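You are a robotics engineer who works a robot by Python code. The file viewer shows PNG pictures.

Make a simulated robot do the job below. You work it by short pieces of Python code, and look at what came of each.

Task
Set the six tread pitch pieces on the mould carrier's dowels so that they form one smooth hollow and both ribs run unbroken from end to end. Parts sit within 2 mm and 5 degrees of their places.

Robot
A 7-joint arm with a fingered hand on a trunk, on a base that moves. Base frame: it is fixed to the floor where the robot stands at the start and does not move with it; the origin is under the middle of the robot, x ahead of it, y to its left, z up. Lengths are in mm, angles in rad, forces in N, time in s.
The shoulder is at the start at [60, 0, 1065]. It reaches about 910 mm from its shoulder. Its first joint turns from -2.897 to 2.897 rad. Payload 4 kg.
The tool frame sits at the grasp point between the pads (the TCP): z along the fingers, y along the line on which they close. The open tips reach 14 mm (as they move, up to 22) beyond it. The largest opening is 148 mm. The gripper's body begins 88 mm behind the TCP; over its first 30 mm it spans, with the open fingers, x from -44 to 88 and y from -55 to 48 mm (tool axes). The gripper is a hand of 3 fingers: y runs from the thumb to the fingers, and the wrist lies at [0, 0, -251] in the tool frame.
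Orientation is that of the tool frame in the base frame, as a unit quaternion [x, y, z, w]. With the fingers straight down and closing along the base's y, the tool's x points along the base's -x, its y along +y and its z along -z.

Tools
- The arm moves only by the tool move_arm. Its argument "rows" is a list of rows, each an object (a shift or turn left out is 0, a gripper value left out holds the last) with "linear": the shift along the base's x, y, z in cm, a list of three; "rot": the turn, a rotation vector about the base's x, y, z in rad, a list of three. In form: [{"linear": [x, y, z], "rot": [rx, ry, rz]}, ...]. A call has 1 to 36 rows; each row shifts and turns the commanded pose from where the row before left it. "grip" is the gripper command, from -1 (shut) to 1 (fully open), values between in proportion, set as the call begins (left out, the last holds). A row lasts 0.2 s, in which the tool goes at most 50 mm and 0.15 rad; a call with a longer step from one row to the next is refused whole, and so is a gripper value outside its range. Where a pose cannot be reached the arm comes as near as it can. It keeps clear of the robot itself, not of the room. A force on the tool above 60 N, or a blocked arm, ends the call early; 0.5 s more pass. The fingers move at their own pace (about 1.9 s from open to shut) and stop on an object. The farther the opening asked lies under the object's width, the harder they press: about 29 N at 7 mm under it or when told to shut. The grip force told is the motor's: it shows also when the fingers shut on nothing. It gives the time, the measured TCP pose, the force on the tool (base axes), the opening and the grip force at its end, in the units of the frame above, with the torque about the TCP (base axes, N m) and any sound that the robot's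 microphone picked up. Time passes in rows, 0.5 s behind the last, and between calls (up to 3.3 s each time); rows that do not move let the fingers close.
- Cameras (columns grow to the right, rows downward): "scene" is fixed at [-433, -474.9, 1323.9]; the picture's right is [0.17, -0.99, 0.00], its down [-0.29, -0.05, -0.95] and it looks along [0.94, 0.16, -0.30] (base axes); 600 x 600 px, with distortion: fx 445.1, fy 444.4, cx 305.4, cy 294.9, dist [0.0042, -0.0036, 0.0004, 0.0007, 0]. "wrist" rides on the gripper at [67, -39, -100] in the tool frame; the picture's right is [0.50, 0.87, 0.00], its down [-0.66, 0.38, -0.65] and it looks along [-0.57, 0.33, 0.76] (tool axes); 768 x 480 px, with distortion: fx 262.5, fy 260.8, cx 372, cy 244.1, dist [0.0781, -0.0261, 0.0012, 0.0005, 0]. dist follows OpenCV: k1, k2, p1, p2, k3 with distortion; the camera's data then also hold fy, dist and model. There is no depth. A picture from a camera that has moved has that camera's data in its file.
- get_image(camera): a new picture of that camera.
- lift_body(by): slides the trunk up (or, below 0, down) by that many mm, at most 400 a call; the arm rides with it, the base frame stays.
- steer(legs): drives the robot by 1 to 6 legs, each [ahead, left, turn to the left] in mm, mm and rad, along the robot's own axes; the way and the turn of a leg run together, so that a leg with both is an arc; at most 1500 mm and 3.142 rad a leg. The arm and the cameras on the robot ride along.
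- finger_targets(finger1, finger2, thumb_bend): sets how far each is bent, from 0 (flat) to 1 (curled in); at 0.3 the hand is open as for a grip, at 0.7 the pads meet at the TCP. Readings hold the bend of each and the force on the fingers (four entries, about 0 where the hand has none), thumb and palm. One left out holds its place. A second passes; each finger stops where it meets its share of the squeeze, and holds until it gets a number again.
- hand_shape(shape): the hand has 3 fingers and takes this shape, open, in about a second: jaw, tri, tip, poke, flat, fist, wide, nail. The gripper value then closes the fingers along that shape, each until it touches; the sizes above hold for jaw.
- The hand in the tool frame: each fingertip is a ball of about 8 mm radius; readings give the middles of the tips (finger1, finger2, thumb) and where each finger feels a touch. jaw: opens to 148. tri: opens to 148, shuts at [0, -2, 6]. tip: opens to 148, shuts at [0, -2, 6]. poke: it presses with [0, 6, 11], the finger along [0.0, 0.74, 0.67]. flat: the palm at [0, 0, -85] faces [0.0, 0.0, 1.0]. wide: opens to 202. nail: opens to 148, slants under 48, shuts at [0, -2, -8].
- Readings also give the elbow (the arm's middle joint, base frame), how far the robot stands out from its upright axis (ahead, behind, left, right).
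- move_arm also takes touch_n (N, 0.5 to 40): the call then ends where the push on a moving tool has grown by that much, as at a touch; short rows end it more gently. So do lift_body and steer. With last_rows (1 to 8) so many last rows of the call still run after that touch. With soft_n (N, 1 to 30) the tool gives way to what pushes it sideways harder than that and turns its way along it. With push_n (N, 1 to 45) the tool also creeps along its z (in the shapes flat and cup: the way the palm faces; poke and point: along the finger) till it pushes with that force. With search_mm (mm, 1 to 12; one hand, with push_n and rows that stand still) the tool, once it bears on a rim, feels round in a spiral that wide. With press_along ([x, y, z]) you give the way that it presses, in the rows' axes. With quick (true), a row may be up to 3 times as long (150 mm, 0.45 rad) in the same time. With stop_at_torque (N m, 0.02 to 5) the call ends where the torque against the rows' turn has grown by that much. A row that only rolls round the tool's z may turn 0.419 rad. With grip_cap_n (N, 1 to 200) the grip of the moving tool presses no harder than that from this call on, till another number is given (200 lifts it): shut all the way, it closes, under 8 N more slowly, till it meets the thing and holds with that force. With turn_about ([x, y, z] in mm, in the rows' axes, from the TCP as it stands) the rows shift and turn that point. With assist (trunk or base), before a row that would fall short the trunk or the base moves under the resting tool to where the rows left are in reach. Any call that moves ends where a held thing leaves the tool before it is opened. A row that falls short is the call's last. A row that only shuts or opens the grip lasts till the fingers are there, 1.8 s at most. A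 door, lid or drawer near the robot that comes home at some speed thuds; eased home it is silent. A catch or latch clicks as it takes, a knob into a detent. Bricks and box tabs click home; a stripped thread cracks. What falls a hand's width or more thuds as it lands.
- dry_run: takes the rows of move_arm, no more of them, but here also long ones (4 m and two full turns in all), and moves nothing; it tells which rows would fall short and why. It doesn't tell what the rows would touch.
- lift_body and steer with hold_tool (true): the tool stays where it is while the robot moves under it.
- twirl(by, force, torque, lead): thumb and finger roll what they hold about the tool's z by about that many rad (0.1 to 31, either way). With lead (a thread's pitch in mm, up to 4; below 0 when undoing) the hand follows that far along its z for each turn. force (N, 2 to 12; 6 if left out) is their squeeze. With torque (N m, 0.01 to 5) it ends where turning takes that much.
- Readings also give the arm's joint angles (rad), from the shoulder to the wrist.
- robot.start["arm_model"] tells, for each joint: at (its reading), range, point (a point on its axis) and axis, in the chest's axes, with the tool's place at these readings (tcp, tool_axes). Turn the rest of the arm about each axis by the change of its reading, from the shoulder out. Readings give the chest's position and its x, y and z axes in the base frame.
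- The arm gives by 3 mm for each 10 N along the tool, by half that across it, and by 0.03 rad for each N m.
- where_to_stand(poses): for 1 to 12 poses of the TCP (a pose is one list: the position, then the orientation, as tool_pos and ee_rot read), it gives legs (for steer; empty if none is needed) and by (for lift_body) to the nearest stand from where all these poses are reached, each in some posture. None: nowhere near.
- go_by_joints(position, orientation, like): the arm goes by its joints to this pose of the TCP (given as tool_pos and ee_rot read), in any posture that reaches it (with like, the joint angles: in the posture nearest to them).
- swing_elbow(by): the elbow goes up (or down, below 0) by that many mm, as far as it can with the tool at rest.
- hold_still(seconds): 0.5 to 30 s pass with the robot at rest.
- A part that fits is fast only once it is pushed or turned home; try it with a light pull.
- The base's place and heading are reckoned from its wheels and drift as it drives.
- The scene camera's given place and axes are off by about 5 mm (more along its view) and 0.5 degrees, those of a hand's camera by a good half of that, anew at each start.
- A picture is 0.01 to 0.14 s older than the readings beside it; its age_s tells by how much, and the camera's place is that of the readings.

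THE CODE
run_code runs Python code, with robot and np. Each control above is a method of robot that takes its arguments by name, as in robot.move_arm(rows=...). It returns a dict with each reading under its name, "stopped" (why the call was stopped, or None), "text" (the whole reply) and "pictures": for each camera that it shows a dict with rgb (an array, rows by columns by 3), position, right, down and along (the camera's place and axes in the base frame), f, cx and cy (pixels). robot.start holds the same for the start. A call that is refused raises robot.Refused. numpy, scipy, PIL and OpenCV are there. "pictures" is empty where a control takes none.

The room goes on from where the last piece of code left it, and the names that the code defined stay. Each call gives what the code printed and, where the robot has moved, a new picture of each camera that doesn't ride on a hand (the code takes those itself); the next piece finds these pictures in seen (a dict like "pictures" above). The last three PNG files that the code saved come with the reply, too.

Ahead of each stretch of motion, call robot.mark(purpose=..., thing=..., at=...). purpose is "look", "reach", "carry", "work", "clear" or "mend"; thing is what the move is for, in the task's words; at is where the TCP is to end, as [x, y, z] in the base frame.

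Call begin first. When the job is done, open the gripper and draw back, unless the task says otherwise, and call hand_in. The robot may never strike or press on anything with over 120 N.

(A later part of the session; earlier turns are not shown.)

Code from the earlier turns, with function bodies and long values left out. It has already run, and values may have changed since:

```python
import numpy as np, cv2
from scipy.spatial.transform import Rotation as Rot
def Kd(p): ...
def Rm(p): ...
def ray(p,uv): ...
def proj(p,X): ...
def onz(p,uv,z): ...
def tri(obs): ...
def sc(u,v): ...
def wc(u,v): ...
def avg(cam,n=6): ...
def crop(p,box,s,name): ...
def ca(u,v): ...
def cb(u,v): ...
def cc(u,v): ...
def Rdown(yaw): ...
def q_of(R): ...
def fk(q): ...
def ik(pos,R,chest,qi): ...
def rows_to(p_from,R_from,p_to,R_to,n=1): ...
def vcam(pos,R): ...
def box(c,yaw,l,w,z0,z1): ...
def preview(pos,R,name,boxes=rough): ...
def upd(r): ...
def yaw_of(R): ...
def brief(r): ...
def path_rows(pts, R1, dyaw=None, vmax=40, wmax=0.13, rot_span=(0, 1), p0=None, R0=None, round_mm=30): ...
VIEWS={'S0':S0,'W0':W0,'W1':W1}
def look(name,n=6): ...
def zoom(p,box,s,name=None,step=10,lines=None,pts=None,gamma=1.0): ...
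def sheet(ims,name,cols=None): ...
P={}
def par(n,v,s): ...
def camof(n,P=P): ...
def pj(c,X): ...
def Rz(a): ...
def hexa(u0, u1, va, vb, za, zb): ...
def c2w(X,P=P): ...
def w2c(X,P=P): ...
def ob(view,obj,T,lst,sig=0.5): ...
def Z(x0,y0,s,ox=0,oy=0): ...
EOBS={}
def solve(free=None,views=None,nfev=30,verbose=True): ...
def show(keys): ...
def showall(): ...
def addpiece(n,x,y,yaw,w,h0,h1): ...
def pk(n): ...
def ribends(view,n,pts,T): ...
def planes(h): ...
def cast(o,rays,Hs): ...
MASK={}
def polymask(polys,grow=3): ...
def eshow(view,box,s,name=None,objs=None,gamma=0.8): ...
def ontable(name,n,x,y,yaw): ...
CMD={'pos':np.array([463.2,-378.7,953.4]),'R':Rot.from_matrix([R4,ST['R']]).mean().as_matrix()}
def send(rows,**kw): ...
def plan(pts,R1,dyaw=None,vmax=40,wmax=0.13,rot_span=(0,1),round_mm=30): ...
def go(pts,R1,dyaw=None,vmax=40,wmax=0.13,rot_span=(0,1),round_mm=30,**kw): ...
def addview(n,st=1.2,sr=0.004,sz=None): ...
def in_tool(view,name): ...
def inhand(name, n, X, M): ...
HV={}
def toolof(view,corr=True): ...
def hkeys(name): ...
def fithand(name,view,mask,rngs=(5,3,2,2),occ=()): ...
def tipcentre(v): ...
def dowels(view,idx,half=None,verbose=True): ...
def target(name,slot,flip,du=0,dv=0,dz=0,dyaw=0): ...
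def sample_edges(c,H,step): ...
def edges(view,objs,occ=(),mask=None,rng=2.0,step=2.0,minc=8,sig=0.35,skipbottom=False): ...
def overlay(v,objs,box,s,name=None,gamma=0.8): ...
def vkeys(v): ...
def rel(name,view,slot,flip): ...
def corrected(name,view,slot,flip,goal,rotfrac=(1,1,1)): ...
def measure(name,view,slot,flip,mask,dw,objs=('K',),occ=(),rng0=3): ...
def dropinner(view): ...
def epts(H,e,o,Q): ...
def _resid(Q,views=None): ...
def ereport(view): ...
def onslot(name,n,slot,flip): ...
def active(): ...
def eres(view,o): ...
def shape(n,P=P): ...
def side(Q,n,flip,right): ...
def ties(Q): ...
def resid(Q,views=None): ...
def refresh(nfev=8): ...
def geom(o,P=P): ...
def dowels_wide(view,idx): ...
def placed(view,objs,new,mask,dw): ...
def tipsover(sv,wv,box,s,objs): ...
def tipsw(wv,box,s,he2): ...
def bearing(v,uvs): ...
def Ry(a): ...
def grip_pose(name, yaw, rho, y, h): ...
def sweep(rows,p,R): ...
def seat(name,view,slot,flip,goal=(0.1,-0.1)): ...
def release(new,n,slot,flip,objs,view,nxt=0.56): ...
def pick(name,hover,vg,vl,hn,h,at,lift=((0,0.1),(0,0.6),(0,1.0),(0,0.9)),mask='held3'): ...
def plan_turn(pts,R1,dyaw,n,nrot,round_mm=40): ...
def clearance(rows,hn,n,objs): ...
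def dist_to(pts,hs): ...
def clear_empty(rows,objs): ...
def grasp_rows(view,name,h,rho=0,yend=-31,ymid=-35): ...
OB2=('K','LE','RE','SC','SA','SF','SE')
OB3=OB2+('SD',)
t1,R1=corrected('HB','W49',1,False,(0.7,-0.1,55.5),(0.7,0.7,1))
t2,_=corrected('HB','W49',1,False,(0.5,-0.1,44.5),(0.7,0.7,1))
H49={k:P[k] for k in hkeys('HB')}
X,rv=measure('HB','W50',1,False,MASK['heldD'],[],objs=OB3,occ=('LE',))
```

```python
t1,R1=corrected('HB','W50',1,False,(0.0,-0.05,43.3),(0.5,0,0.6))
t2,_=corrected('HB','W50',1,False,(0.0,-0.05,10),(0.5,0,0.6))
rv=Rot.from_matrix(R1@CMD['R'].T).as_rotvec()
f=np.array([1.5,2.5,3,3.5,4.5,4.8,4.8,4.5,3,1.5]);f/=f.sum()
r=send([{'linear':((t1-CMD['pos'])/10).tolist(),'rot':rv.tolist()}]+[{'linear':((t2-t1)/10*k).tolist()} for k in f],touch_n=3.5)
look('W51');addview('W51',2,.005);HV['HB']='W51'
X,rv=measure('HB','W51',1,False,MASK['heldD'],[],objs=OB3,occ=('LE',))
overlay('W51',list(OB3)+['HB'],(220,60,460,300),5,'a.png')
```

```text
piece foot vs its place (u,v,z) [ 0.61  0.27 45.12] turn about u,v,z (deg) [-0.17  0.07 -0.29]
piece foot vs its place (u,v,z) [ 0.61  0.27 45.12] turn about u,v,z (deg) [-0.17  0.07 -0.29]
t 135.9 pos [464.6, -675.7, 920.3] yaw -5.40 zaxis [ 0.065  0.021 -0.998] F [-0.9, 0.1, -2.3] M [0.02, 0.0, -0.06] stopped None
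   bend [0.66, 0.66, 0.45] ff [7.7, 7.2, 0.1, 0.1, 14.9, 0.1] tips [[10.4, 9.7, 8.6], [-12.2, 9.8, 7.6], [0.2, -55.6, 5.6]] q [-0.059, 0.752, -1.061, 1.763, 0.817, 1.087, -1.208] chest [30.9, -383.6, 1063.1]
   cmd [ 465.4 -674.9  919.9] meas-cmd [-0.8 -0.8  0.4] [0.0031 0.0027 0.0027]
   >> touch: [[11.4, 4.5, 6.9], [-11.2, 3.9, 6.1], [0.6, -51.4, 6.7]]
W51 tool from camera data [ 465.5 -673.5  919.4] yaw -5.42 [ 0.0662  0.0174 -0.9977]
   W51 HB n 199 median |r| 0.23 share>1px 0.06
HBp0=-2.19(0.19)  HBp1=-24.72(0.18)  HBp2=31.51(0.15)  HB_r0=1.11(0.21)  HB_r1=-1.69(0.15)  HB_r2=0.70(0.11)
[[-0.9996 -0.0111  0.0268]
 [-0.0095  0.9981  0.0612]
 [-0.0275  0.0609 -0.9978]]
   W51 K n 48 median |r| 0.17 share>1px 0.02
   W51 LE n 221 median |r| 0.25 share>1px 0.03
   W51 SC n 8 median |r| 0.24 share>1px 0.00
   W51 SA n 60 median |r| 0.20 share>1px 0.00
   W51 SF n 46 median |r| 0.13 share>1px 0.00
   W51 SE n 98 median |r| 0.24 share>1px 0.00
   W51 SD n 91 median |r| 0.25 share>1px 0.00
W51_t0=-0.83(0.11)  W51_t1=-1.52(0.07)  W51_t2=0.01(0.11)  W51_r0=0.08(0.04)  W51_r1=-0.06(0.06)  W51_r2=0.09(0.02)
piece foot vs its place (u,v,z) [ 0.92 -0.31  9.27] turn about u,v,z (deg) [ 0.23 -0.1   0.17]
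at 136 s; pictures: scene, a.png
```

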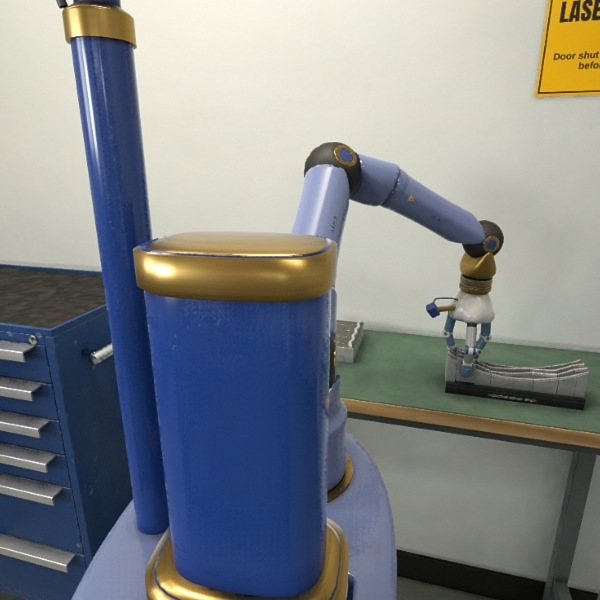

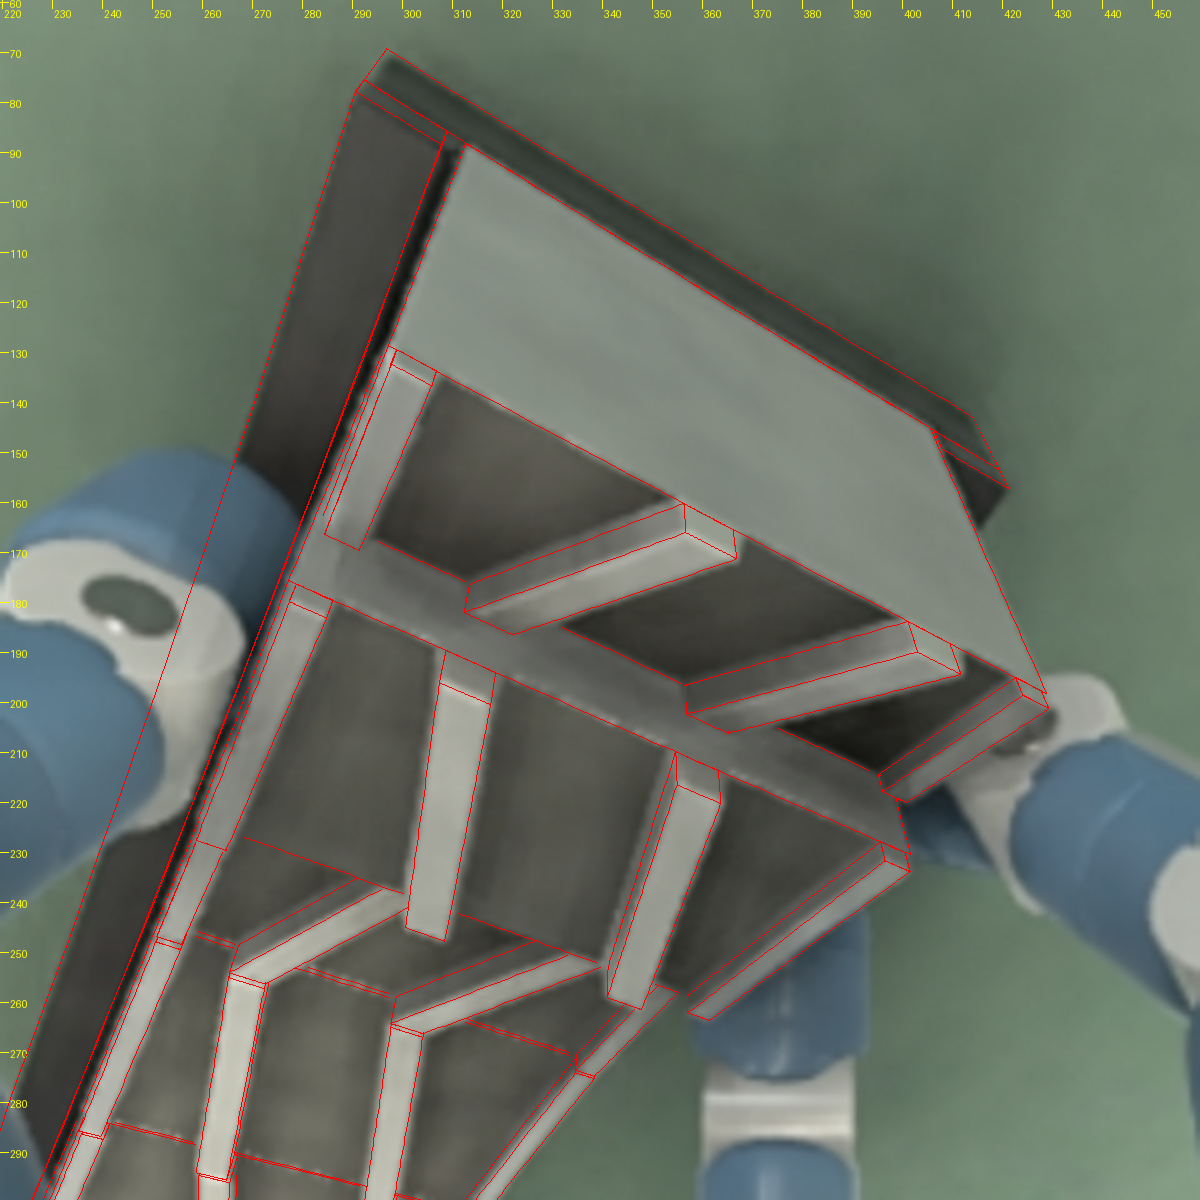

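```python
for k in H49: P[k]=0.7*H49[k]+0.3*P[k]
ok=seat('HB','W51',1,False,goal=(0.1,-0.1));print(ok)
look('W52');addview('W52',2,.005);HV['HB']='W52'
X,rv=measure('HB','W52',1,False,MASK['heldD'],[],objs=OB3,occ=('LE',))
overlay('W52',list(OB3)+['HB'],(220,60,460,300),5,'a.png')
zoom(VIEWS['W52'],(220,60,460,300),5,'b.png',gamma=0.8)
```

```text
piece foot vs its place (u,v,z) [ 0.65 -0.52  9.41] turn about u,v,z (deg) [0.03 0.11 0.18]
piece foot vs its place (u,v,z) [ 0.65 -0.52  9.41] turn about u,v,z (deg) [0.03 0.11 0.18]
piece foot vs its place (u,v,z) [ 0.65 -0.52  9.41] turn about u,v,z (deg) [0.03 0.11 0.18]
t 137.1 pos [466.3, -674.1, 913.3] yaw -5.40 zaxis [ 0.065  0.021 -0.998] F [0.4, 0.1, -1.1] M [-0.02, -0.07, 0.0] stopped None
   bend [0.66, 0.66, 0.45] ff [7.7, 7.4, 0.0, 0.0, 14.9, 0.0] tips [[10.4, 9.7, 8.6], [-12.2, 9.8, 7.6], [0.2, -55.6, 5.6]] q [-0.056, 0.759, -1.051, 1.768, 0.826, 1.073, -1.213] chest [30.9, -383.7, 1063.1]
   cmd [ 465.9 -674.5  913.4] meas-cmd [ 0.4  0.4 -0.1] [0.0031 0.0027 0.0058]
   >> touch: [[11.4, 5.0, 7.2], [-11.9, 4.2, 5.7], [0.2, -50.9, 6.6]]
t 137.8 pos [466.1, -674.8, 911.0] yaw -5.40 zaxis [ 0.065  0.021 -0.998] F [2.2, -0.1, -0.5] M [-0.01, -0.02, 0.02] stopped None
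   bend [0.66, 0.65, 0.45] ff [4.4, 1.6, 0.0, 0.0, 4.3, 0.1] tips [[10.5, 10.2, 6.9], [-12.5, 9.8, 5.9], [0.2, -57.9, 5.9]] q [-0.052, 0.763, -1.044, 1.77, 0.831, 1.066, -1.216] chest [30.2, -383.3, 1062.8]
   cmd [ 465.9 -674.5  909.6] meas-cmd [ 0.2 -0.3  1.4] [0.0031 0.0027 0.0058]
   >> touch: [[10.9, 4.8, 7.0], [-12.2, 4.6, 5.9], [0.0, -51.8, 6.6]]
True
W52 tool from camera data [ 466.6 -673.6  909.7] yaw -5.34 [ 0.0674  0.0186 -0.9976]
   W52 HB n 141 median |r| 0.20 share>1px 0.01
HBp0=-1.39(0.30)  HBp1=-26.20(0.29)  HBp2=31.06(0.17)  HB_r0=2.11(0.36)  HB_r1=-0.27(0.42)  HB_r2=0.36(0.15)
[[-1.     -0.004   0.0023]
 [-0.0038  0.9969  0.0784]
 [-0.0026  0.0784 -0.9969]]
   W52 K n 41 median |r| 0.20 share>1px 0.10
   W52 LE n 177 median |r| 0.23 share>1px 0.07
   W52 SC n 3 median |r| 0.11 share>1px 0.00
   W52 SA n 42 median |r| 0.19 share>1px 0.00
   W52 SF n 42 median |r| 0.19 share>1px 0.00
   W52 SE n 99 median |r| 0.21 share>1px 0.00
   W52 SD n 125 median |r| 0.25 share>1px 0.01
W52_t0=-0.70(0.10)  W52_t1=-0.57(0.06)  W52_t2=0.19(0.10)  W52_r0=0.00(0.04)  W52_r1=-0.01(0.06)  W52_r2=0.05(0.02)
piece foot vs its place (u,v,z) [-0.68 -0.88  0.25] turn about u,v,z (deg) [-0.75  1.28  0.64]
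at 138 s; pictures: scene, a.png, b.png
```

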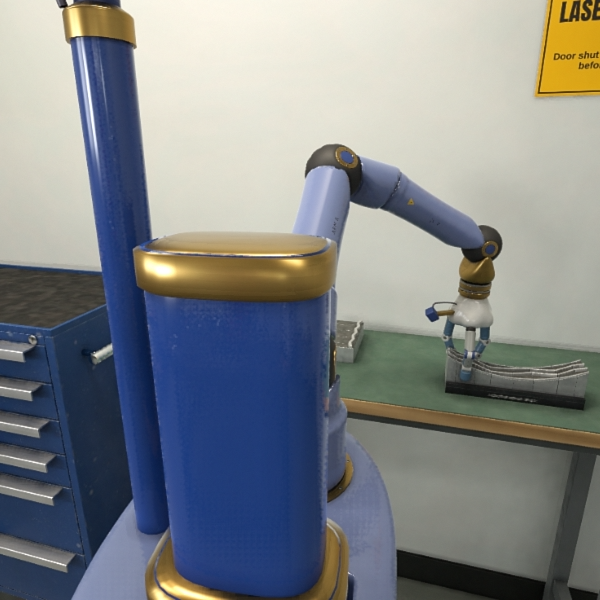

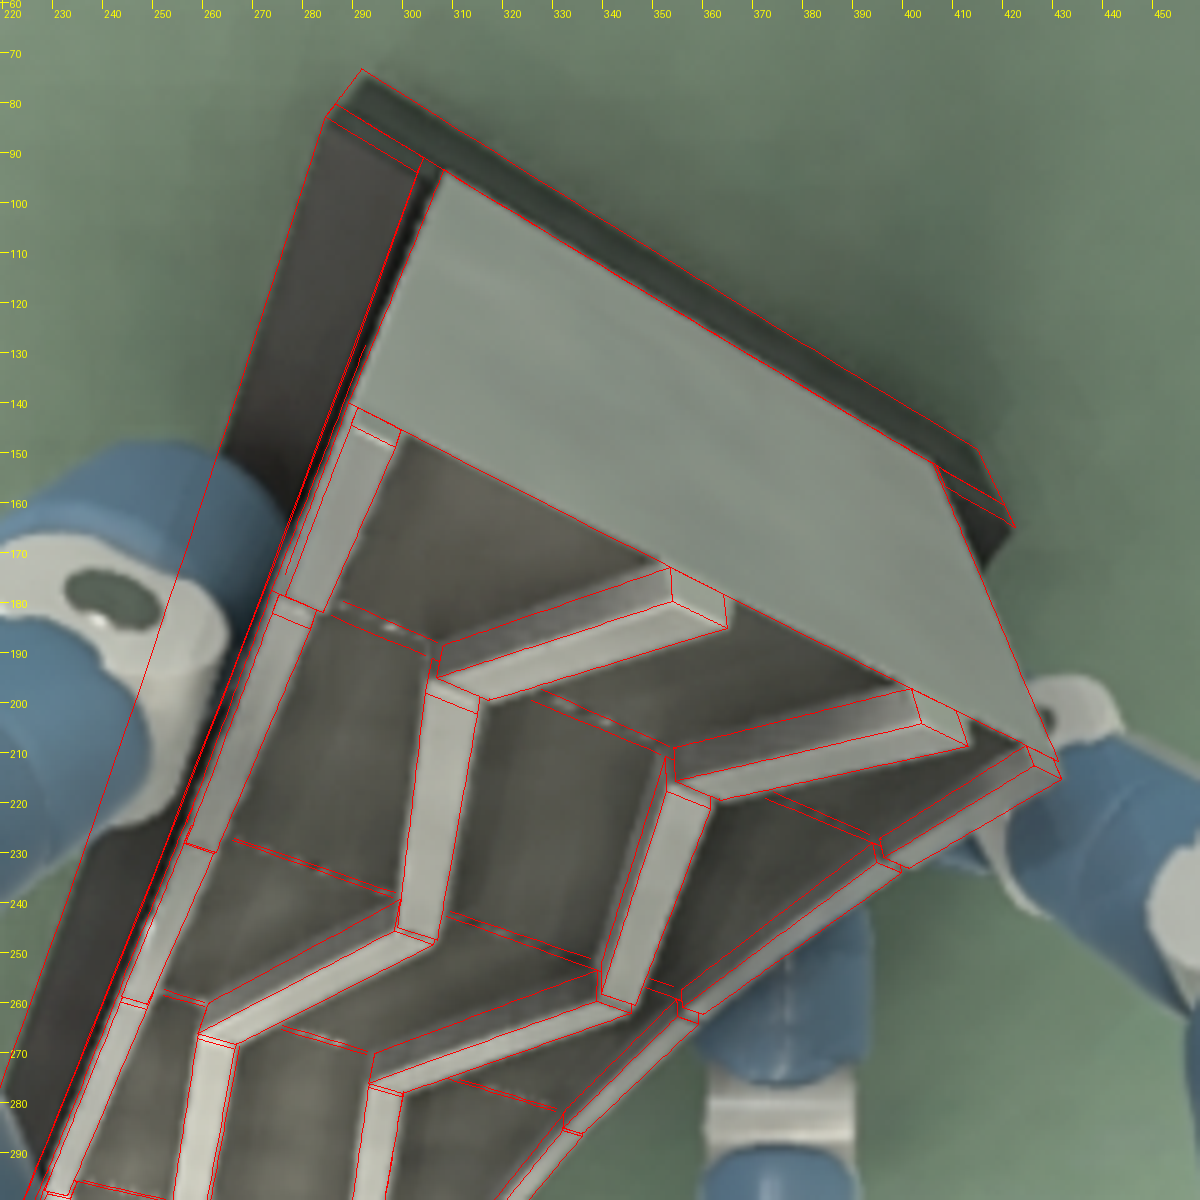

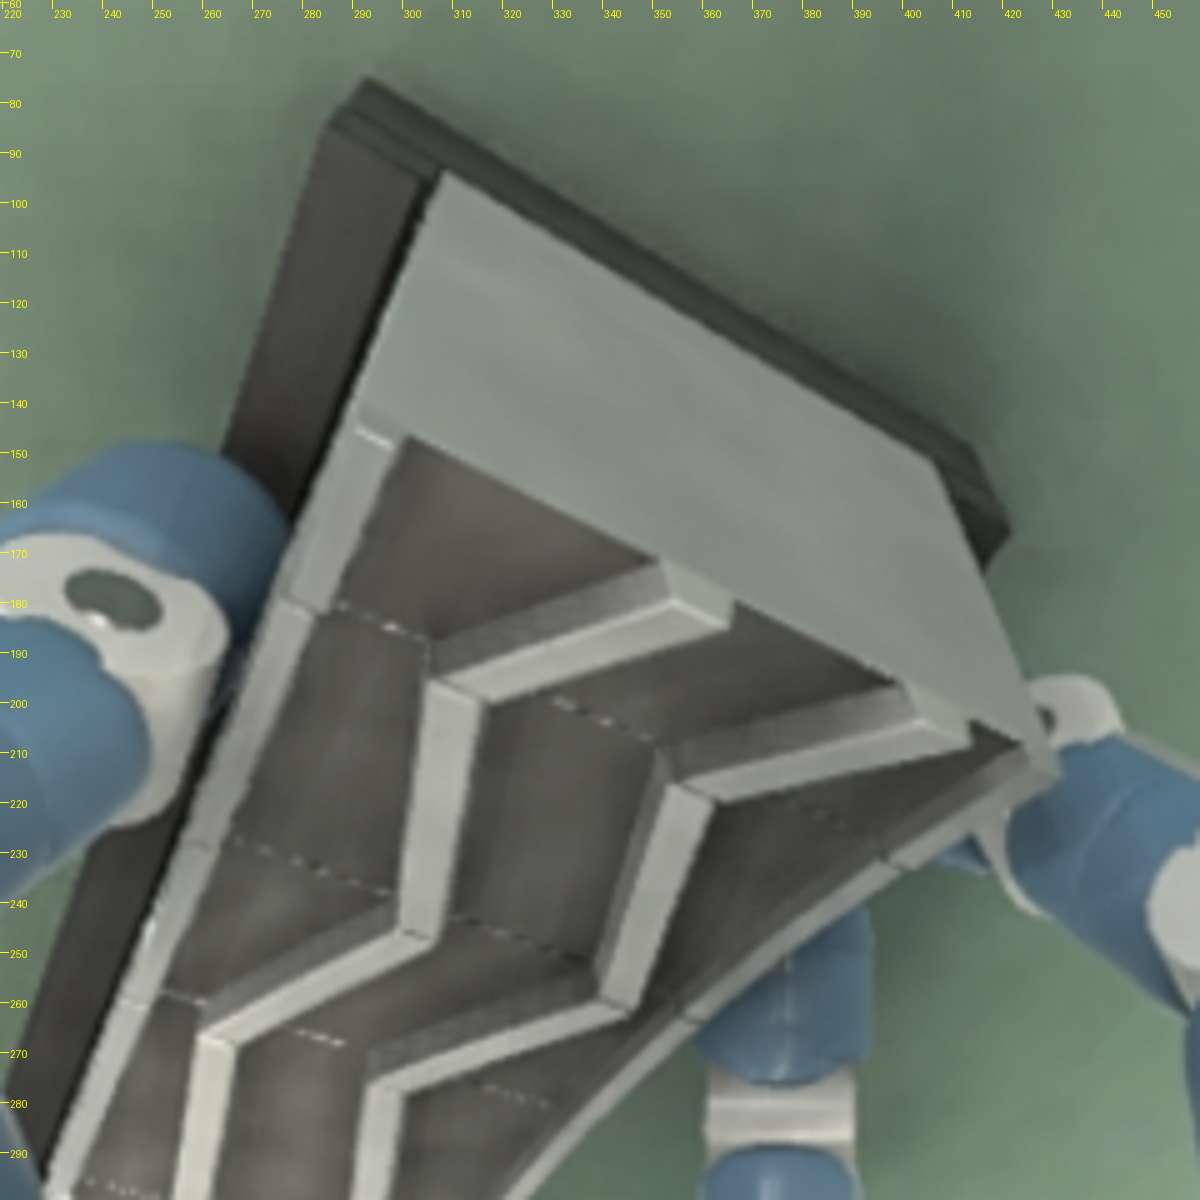

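```python
onslot('SB','B',1,False)
ALL=list(OB3)+['SB']
pts3=np.concatenate([geom(o)[:,4:].reshape(-1,3) for o in ALL if o!='K'])
c0=camof('W52')
for dzz in(100,125):
  for dxx in(0,-20,-40,-60):
    for dyy in (0,-20,-40):
        c=dict(c0);c['position']=c0['position']+[dxx,dyy,dzz]
        uv=pj(c,pts3);ins=(uv[:,0]>2)&(uv[:,0]<765)&(uv[:,1]>2)&(uv[:,1]<477)
        m=MASK['open'][np.clip(uv[:,1].astype(int),0,479),np.clip(uv[:,0].astype(int),0,767)]
        print(dzz,dxx,dyy,'visible %.2f'%np.mean(ins&~m),uv.min(0).round(),uv.max(0).round())
```

```text
100 0 0 visible 0.93 [223.  75.] [395. 322.]
100 0 -20 visible 0.93 [225.  34.] [411. 312.]
100 0 -40 visible 0.95 [228. -16.] [429. 302.]
100 -20 0 visible 0.98 [244.  92.] [421. 325.]
100 -20 -20 visible 1.00 [246.  54.] [438. 315.]
100 -20 -40 visible 1.00 [249.   8.] [458. 305.]
100 -40 0 visible 1.00 [263. 107.] [445. 327.]
100 -40 -20 visible 1.00 [266.  71.] [463. 318.]
100 -40 -40 visible 1.00 [270.  29.] [484. 309.]
100 -60 0 visible 1.00 [281. 120.] [468. 330.]
100 -60 -20 visible 1.00 [285.  87.] [487. 321.]
100 -60 -40 visible 1.00 [289.  49.] [509. 312.]
125 0 0 visible 0.97 [231.  68.] [391. 304.]
125 0 -20 visible 0.98 [233.  30.] [404. 294.]
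125 0 -40 visible 0.98 [236. -14.] [420. 284.]
125 -20 0 visible 1.00 [250.  83.] [414. 307.]
125 -20 -20 visible 1.00 [253.  48.] [429. 298.]
125 -20 -40 visible 1.00 [256.   7.] [446. 288.]
125 -40 0 visible 1.00 [268.  97.] [436. 310.]
125 -40 -20 visible 1.00 [271.  64.] [452. 301.]
125 -40 -40 visible 1.00 [275.  26.] [470. 291.]
125 -60 0 visible 1.00 [285. 109.] [457. 312.]
125 -60 -20 visible 1.00 [289.  79.] [474. 304.]
125 -60 -40 visible 1.00 [293.  44.] [493. 294.]
at 138 s; pictures: none, as the robot has not moved
```

```python
p0=CMD['pos'].copy();ey=CMD['R'][:,1]*[1,1,0];pe=p0+[-35,-8,120]
rows=plan([p0+1.5*ey+[0,0,4],p0+2*ey+[0,0,68],pe],CMD['R'],vmax=24,round_mm=10)
d=robot.dry_run(rows=rows)['text'];print(len(rows),d)
assert 'every row is in reach' in d
robot.mark(purpose='clear',thing='tread pitch piece',at=pe.round(0).tolist())
r=upd(robot.finger_targets(finger1=0.56,finger2=0.56,thumb_bend=0.35));brief(r);print(r.get('touch'),[l for l in r['text'].split('\n') if 'sound' in l or 'heard' in l])
assert max(r['force on the fingers'] if 'force on the fingers' in r else [0])<1.5
r=send(rows,grip=1)
print(r['text'])
look('W53',10);addview('W53',2,.005)
overlay('W53',ALL,(220,40,500,330),4,'a.png')
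zoom(VIEWS['W53'],(220,40,500,330),4,'b.png',gamma=0.8)
```

```text
7 every row is in reach
fingertips at the last pose, as now bent (base frame): [[442.0, -672.0, 1024.0], [439.0, -696.0, 1024.0], [373.0, -677.0, 1020.0]]
t 139.1 pos [467.1, -674.2, 911.2] yaw -5.89 zaxis [ 0.065  0.021 -0.998] F [-0.2, -0.1, -0.4] M [-0.01, 0.0, -0.02] stopped None
   bend [0.61, 0.61, 0.4] ff [0.0, 0.0, 0.0, 0.0, 0.0, 0.1] tips [[18.9, 14.2, 7.2], [-20.0, 13.8, 6.3], [0.2, -70.8, 4.9]] q [-0.052, 0.766, -1.044, 1.77, 0.833, 1.066, -1.208] chest [30.0, -383.3, 1062.7]
None []
t 140.9 pos [430.4, -683.0, 1030.5] yaw -5.88 zaxis [ 0.067  0.015 -0.998] F [-0.6, 0.1, 0.0] M [0.0, 0.0, 0.01] stopped None
   bend [0.3, 0.3, 0.3] ff [0.0, 0.1, 0.0, 0.0, 0.0, 0.0] tips [[70.6, 41.0, 5.7], [-70.8, 40.8, 5.4], [0.2, -81.7, 5.5]] q [-0.134, 0.574, -1.236, 1.693, 0.635, 1.283, -1.141] chest [31.0, -383.4, 1064.8]
   cmd [ 430.9 -682.5 1029.6] meas-cmd [-0.5 -0.5  0.9] [-0.0024  0.0003 -0.0029]
clock: 140.9
tool_pos: [430.4, -683.0, 1030.5]
ee_rot: [0.742, 0.67, 0.03, 0.017]
force: [-0.6, 0.1, 0.0]
moment: [0.0, 0.0, 0.01]
width: 147.7
grasp_force: 0.0
shape: jaw
bend: [0.3, 0.3, 0.3]
finger forces: [0.0, 0.1, 0.0, 0.0, 0.0, 0.0]
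fingertips: [[70.6, 41.0, 5.7], [-70.8, 40.8, 5.4], [0.2, -81.7, 5.5]]
joint angles: [-0.134, 0.574, -1.236, 1.693, 0.635, 1.283, -1.141]
elbow: [284.7, -392.3, 1339.7]
joints allow a turn about the tool's z of: [4.538, -2.094]
trunk travel left (down, up): [-499.0, 91.0]
robot x, y, heading: [32.8, -385.4, -0.005]
stands out: [461.0, 301.0, 325.0, 383.0]
chest position: [31.0, -383.4, 1064.8]
chest axes: [[1.0, -0.0044, 0.0], [0.0044, 1.0, 0.0], [0.0, 0.0, 1.0]]
W53 tool from camera data [ 430.  -681.4 1028.6] yaw -5.83 [ 0.0669  0.0162 -0.9976]
at 141 s; pictures: scene, a.png, b.png
```

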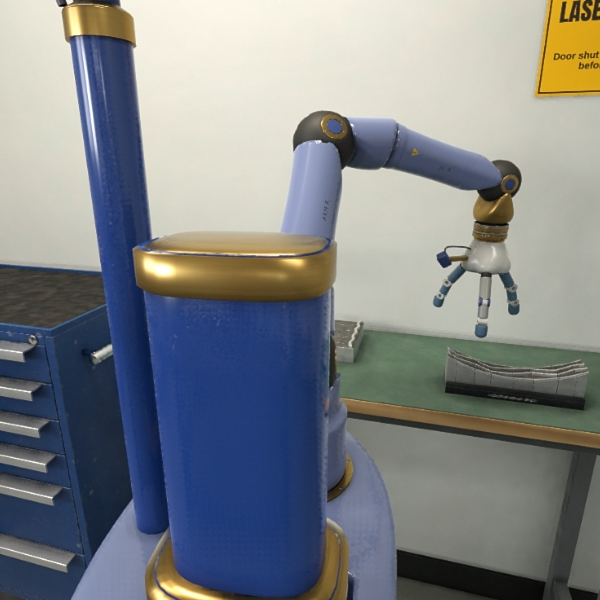

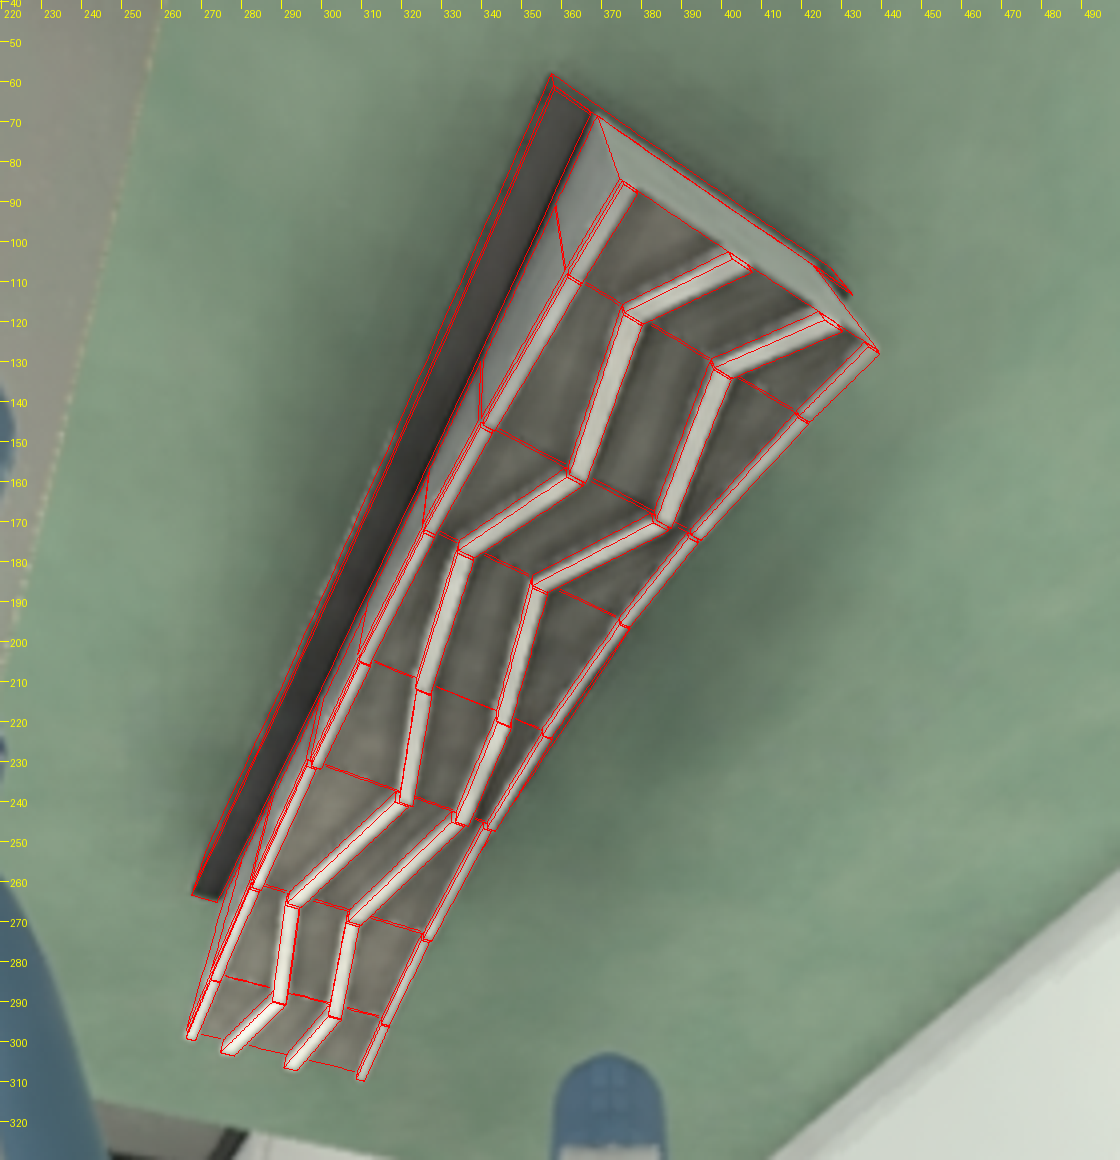

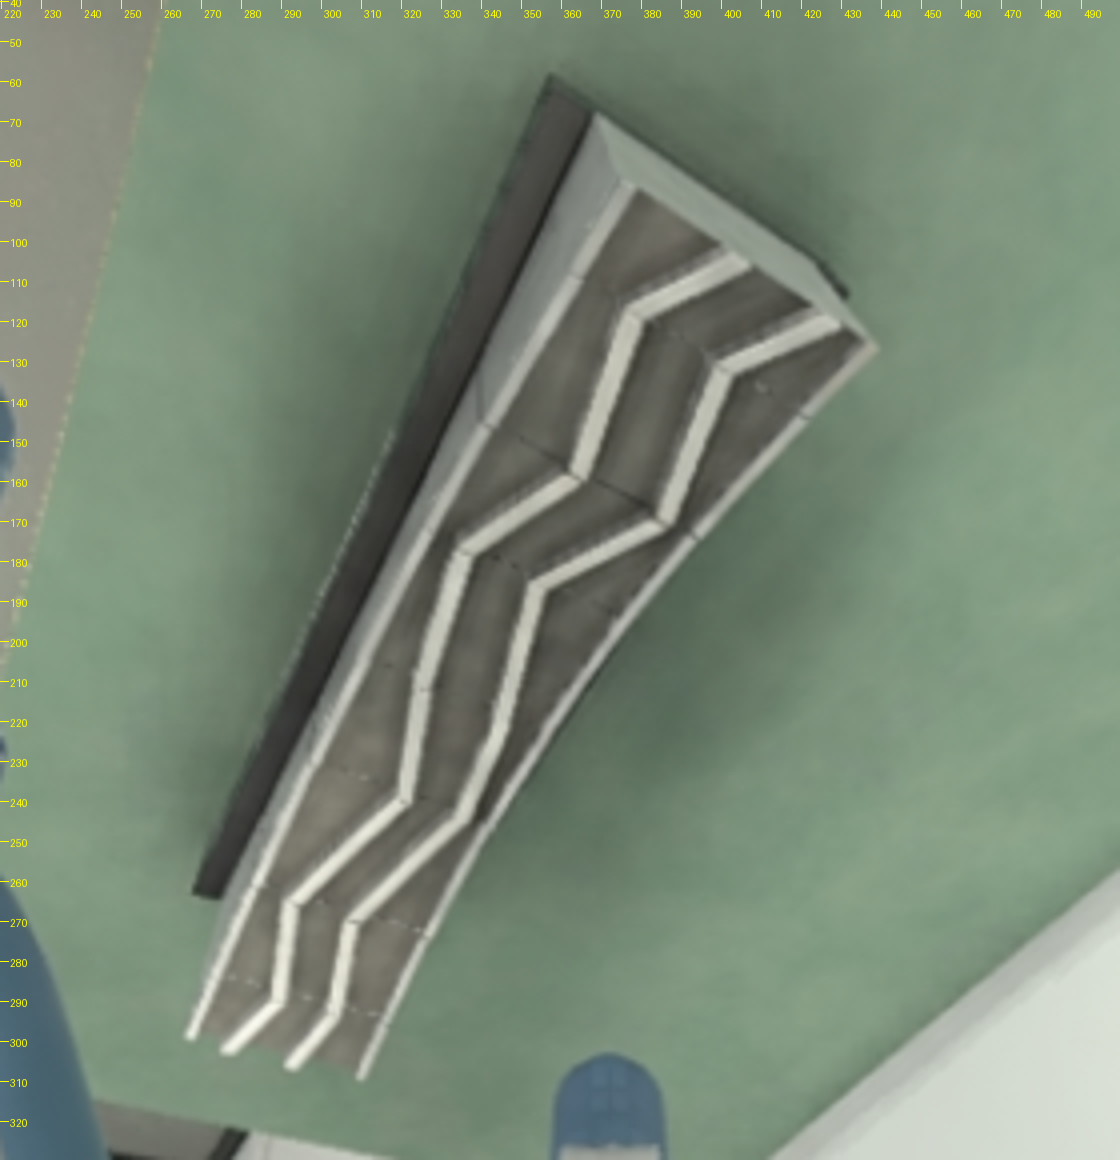

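```python
S6=['SB','SD','SE','SF','SA','SC']
for rg in(3,2):
    edges('W53',ALL,mask=MASK['open'],rng=rg);dropinner('W53');solve(free=vkeys('W53'),views=['W53'],verbose=False)
placed('W53',ALL,S6,MASK['open'],[])
q=avg('scene',10);zoom(q,(430,325,600,420),9,'a.png',gamma=0.9)
zoom(VIEWS['W53'],(0,0,768,480),2,'b.png',step=0)
```

```text
W53 K n 44 median |r| 0.07 share>1px 0.14
   W53 LE n 142 median |r| 0.11 share>1px 0.01
   W53 RE n 37 median |r| 0.08 share>1px 0.00
   W53 SC n 47 median |r| 0.11 share>1px 0.00
   W53 SA n 89 median |r| 0.16 share>1px 0.00
   W53 SF n 33 median |r| 0.09 share>1px 0.00
   W53 SE n 46 median |r| 0.06 share>1px 0.00
   W53 SD n 81 median |r| 0.19 share>1px 0.00
   W53 SB n 92 median |r| 0.07 share>1px 0.00
SBu=-0.52(0.35)  SBv=0.27(0.16)  SBz=0.45(0.49)  SByaw=-0.03(0.28)
SDu=-0.09(0.39)  SDv=-0.22(0.20)  SDz=0.25(0.65)  SDyaw=-0.41(0.36)
SEu=0.40(0.59)  SEv=-0.07(0.20)  SEz=-0.20(0.96)  SEyaw=0.25(0.38)
SFu=-0.61(0.68)  SFv=0.38(0.22)  SFz=0.43(0.82)  SFyaw=-0.06(0.57)
SAu=-0.75(0.52)  SAv=-0.20(0.14)  SAz=-0.00(0.10)  SAyaw=0.33(0.35)
SCu=0.98(0.73)  SCv=-0.27(0.20)  SCz=0.00(0.05)  SCyaw=0.79(0.60)
at 141 s; pictures: a.png, b.png
```

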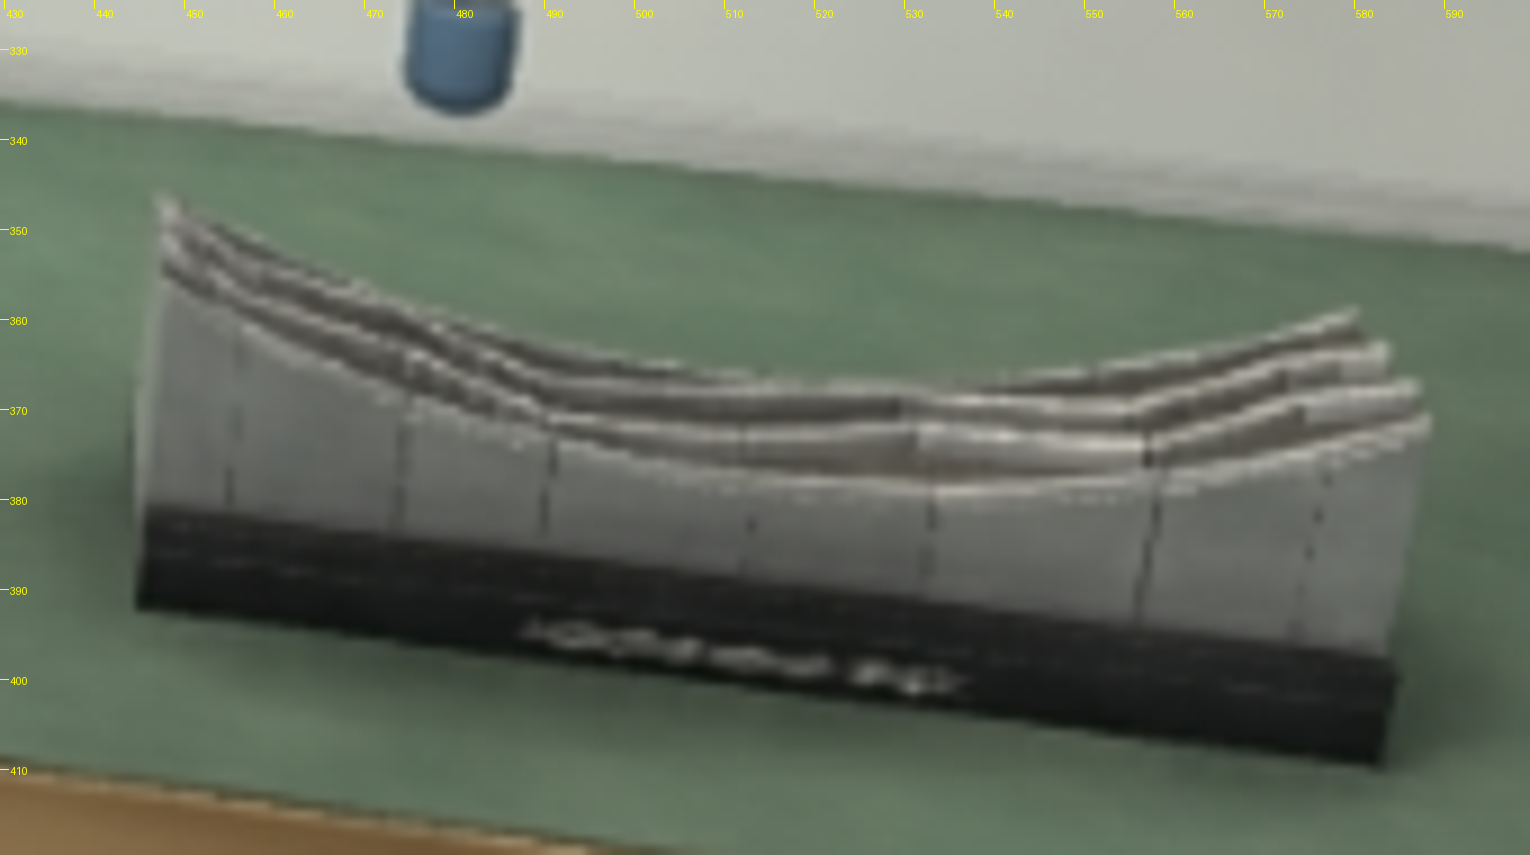

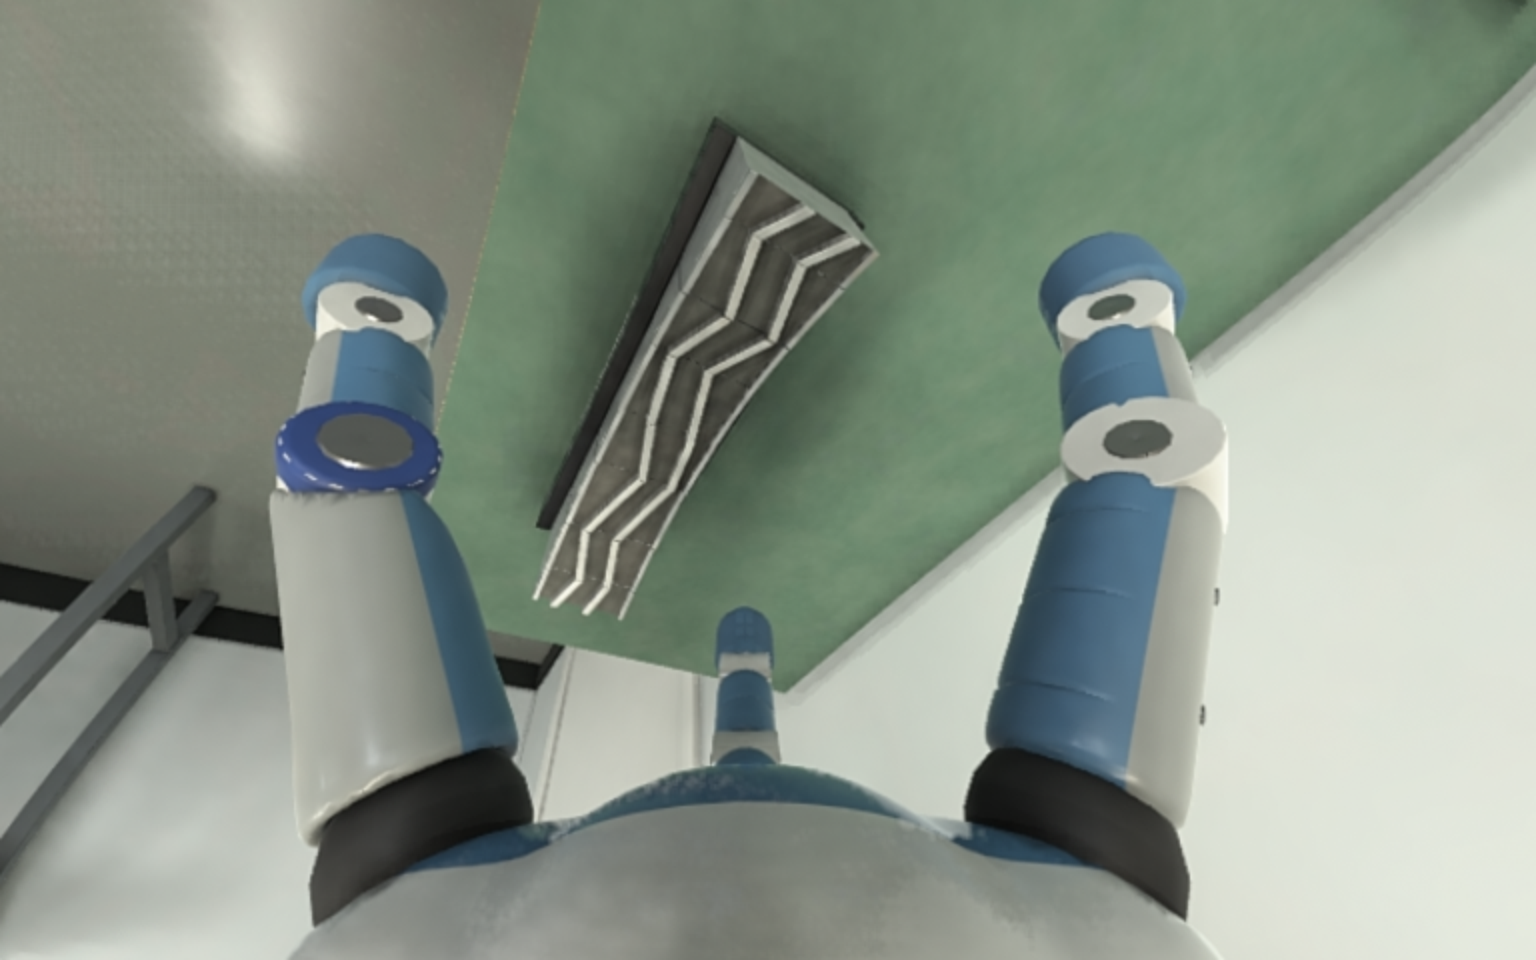

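Request:
hand_in()

```text
Handed in.
```

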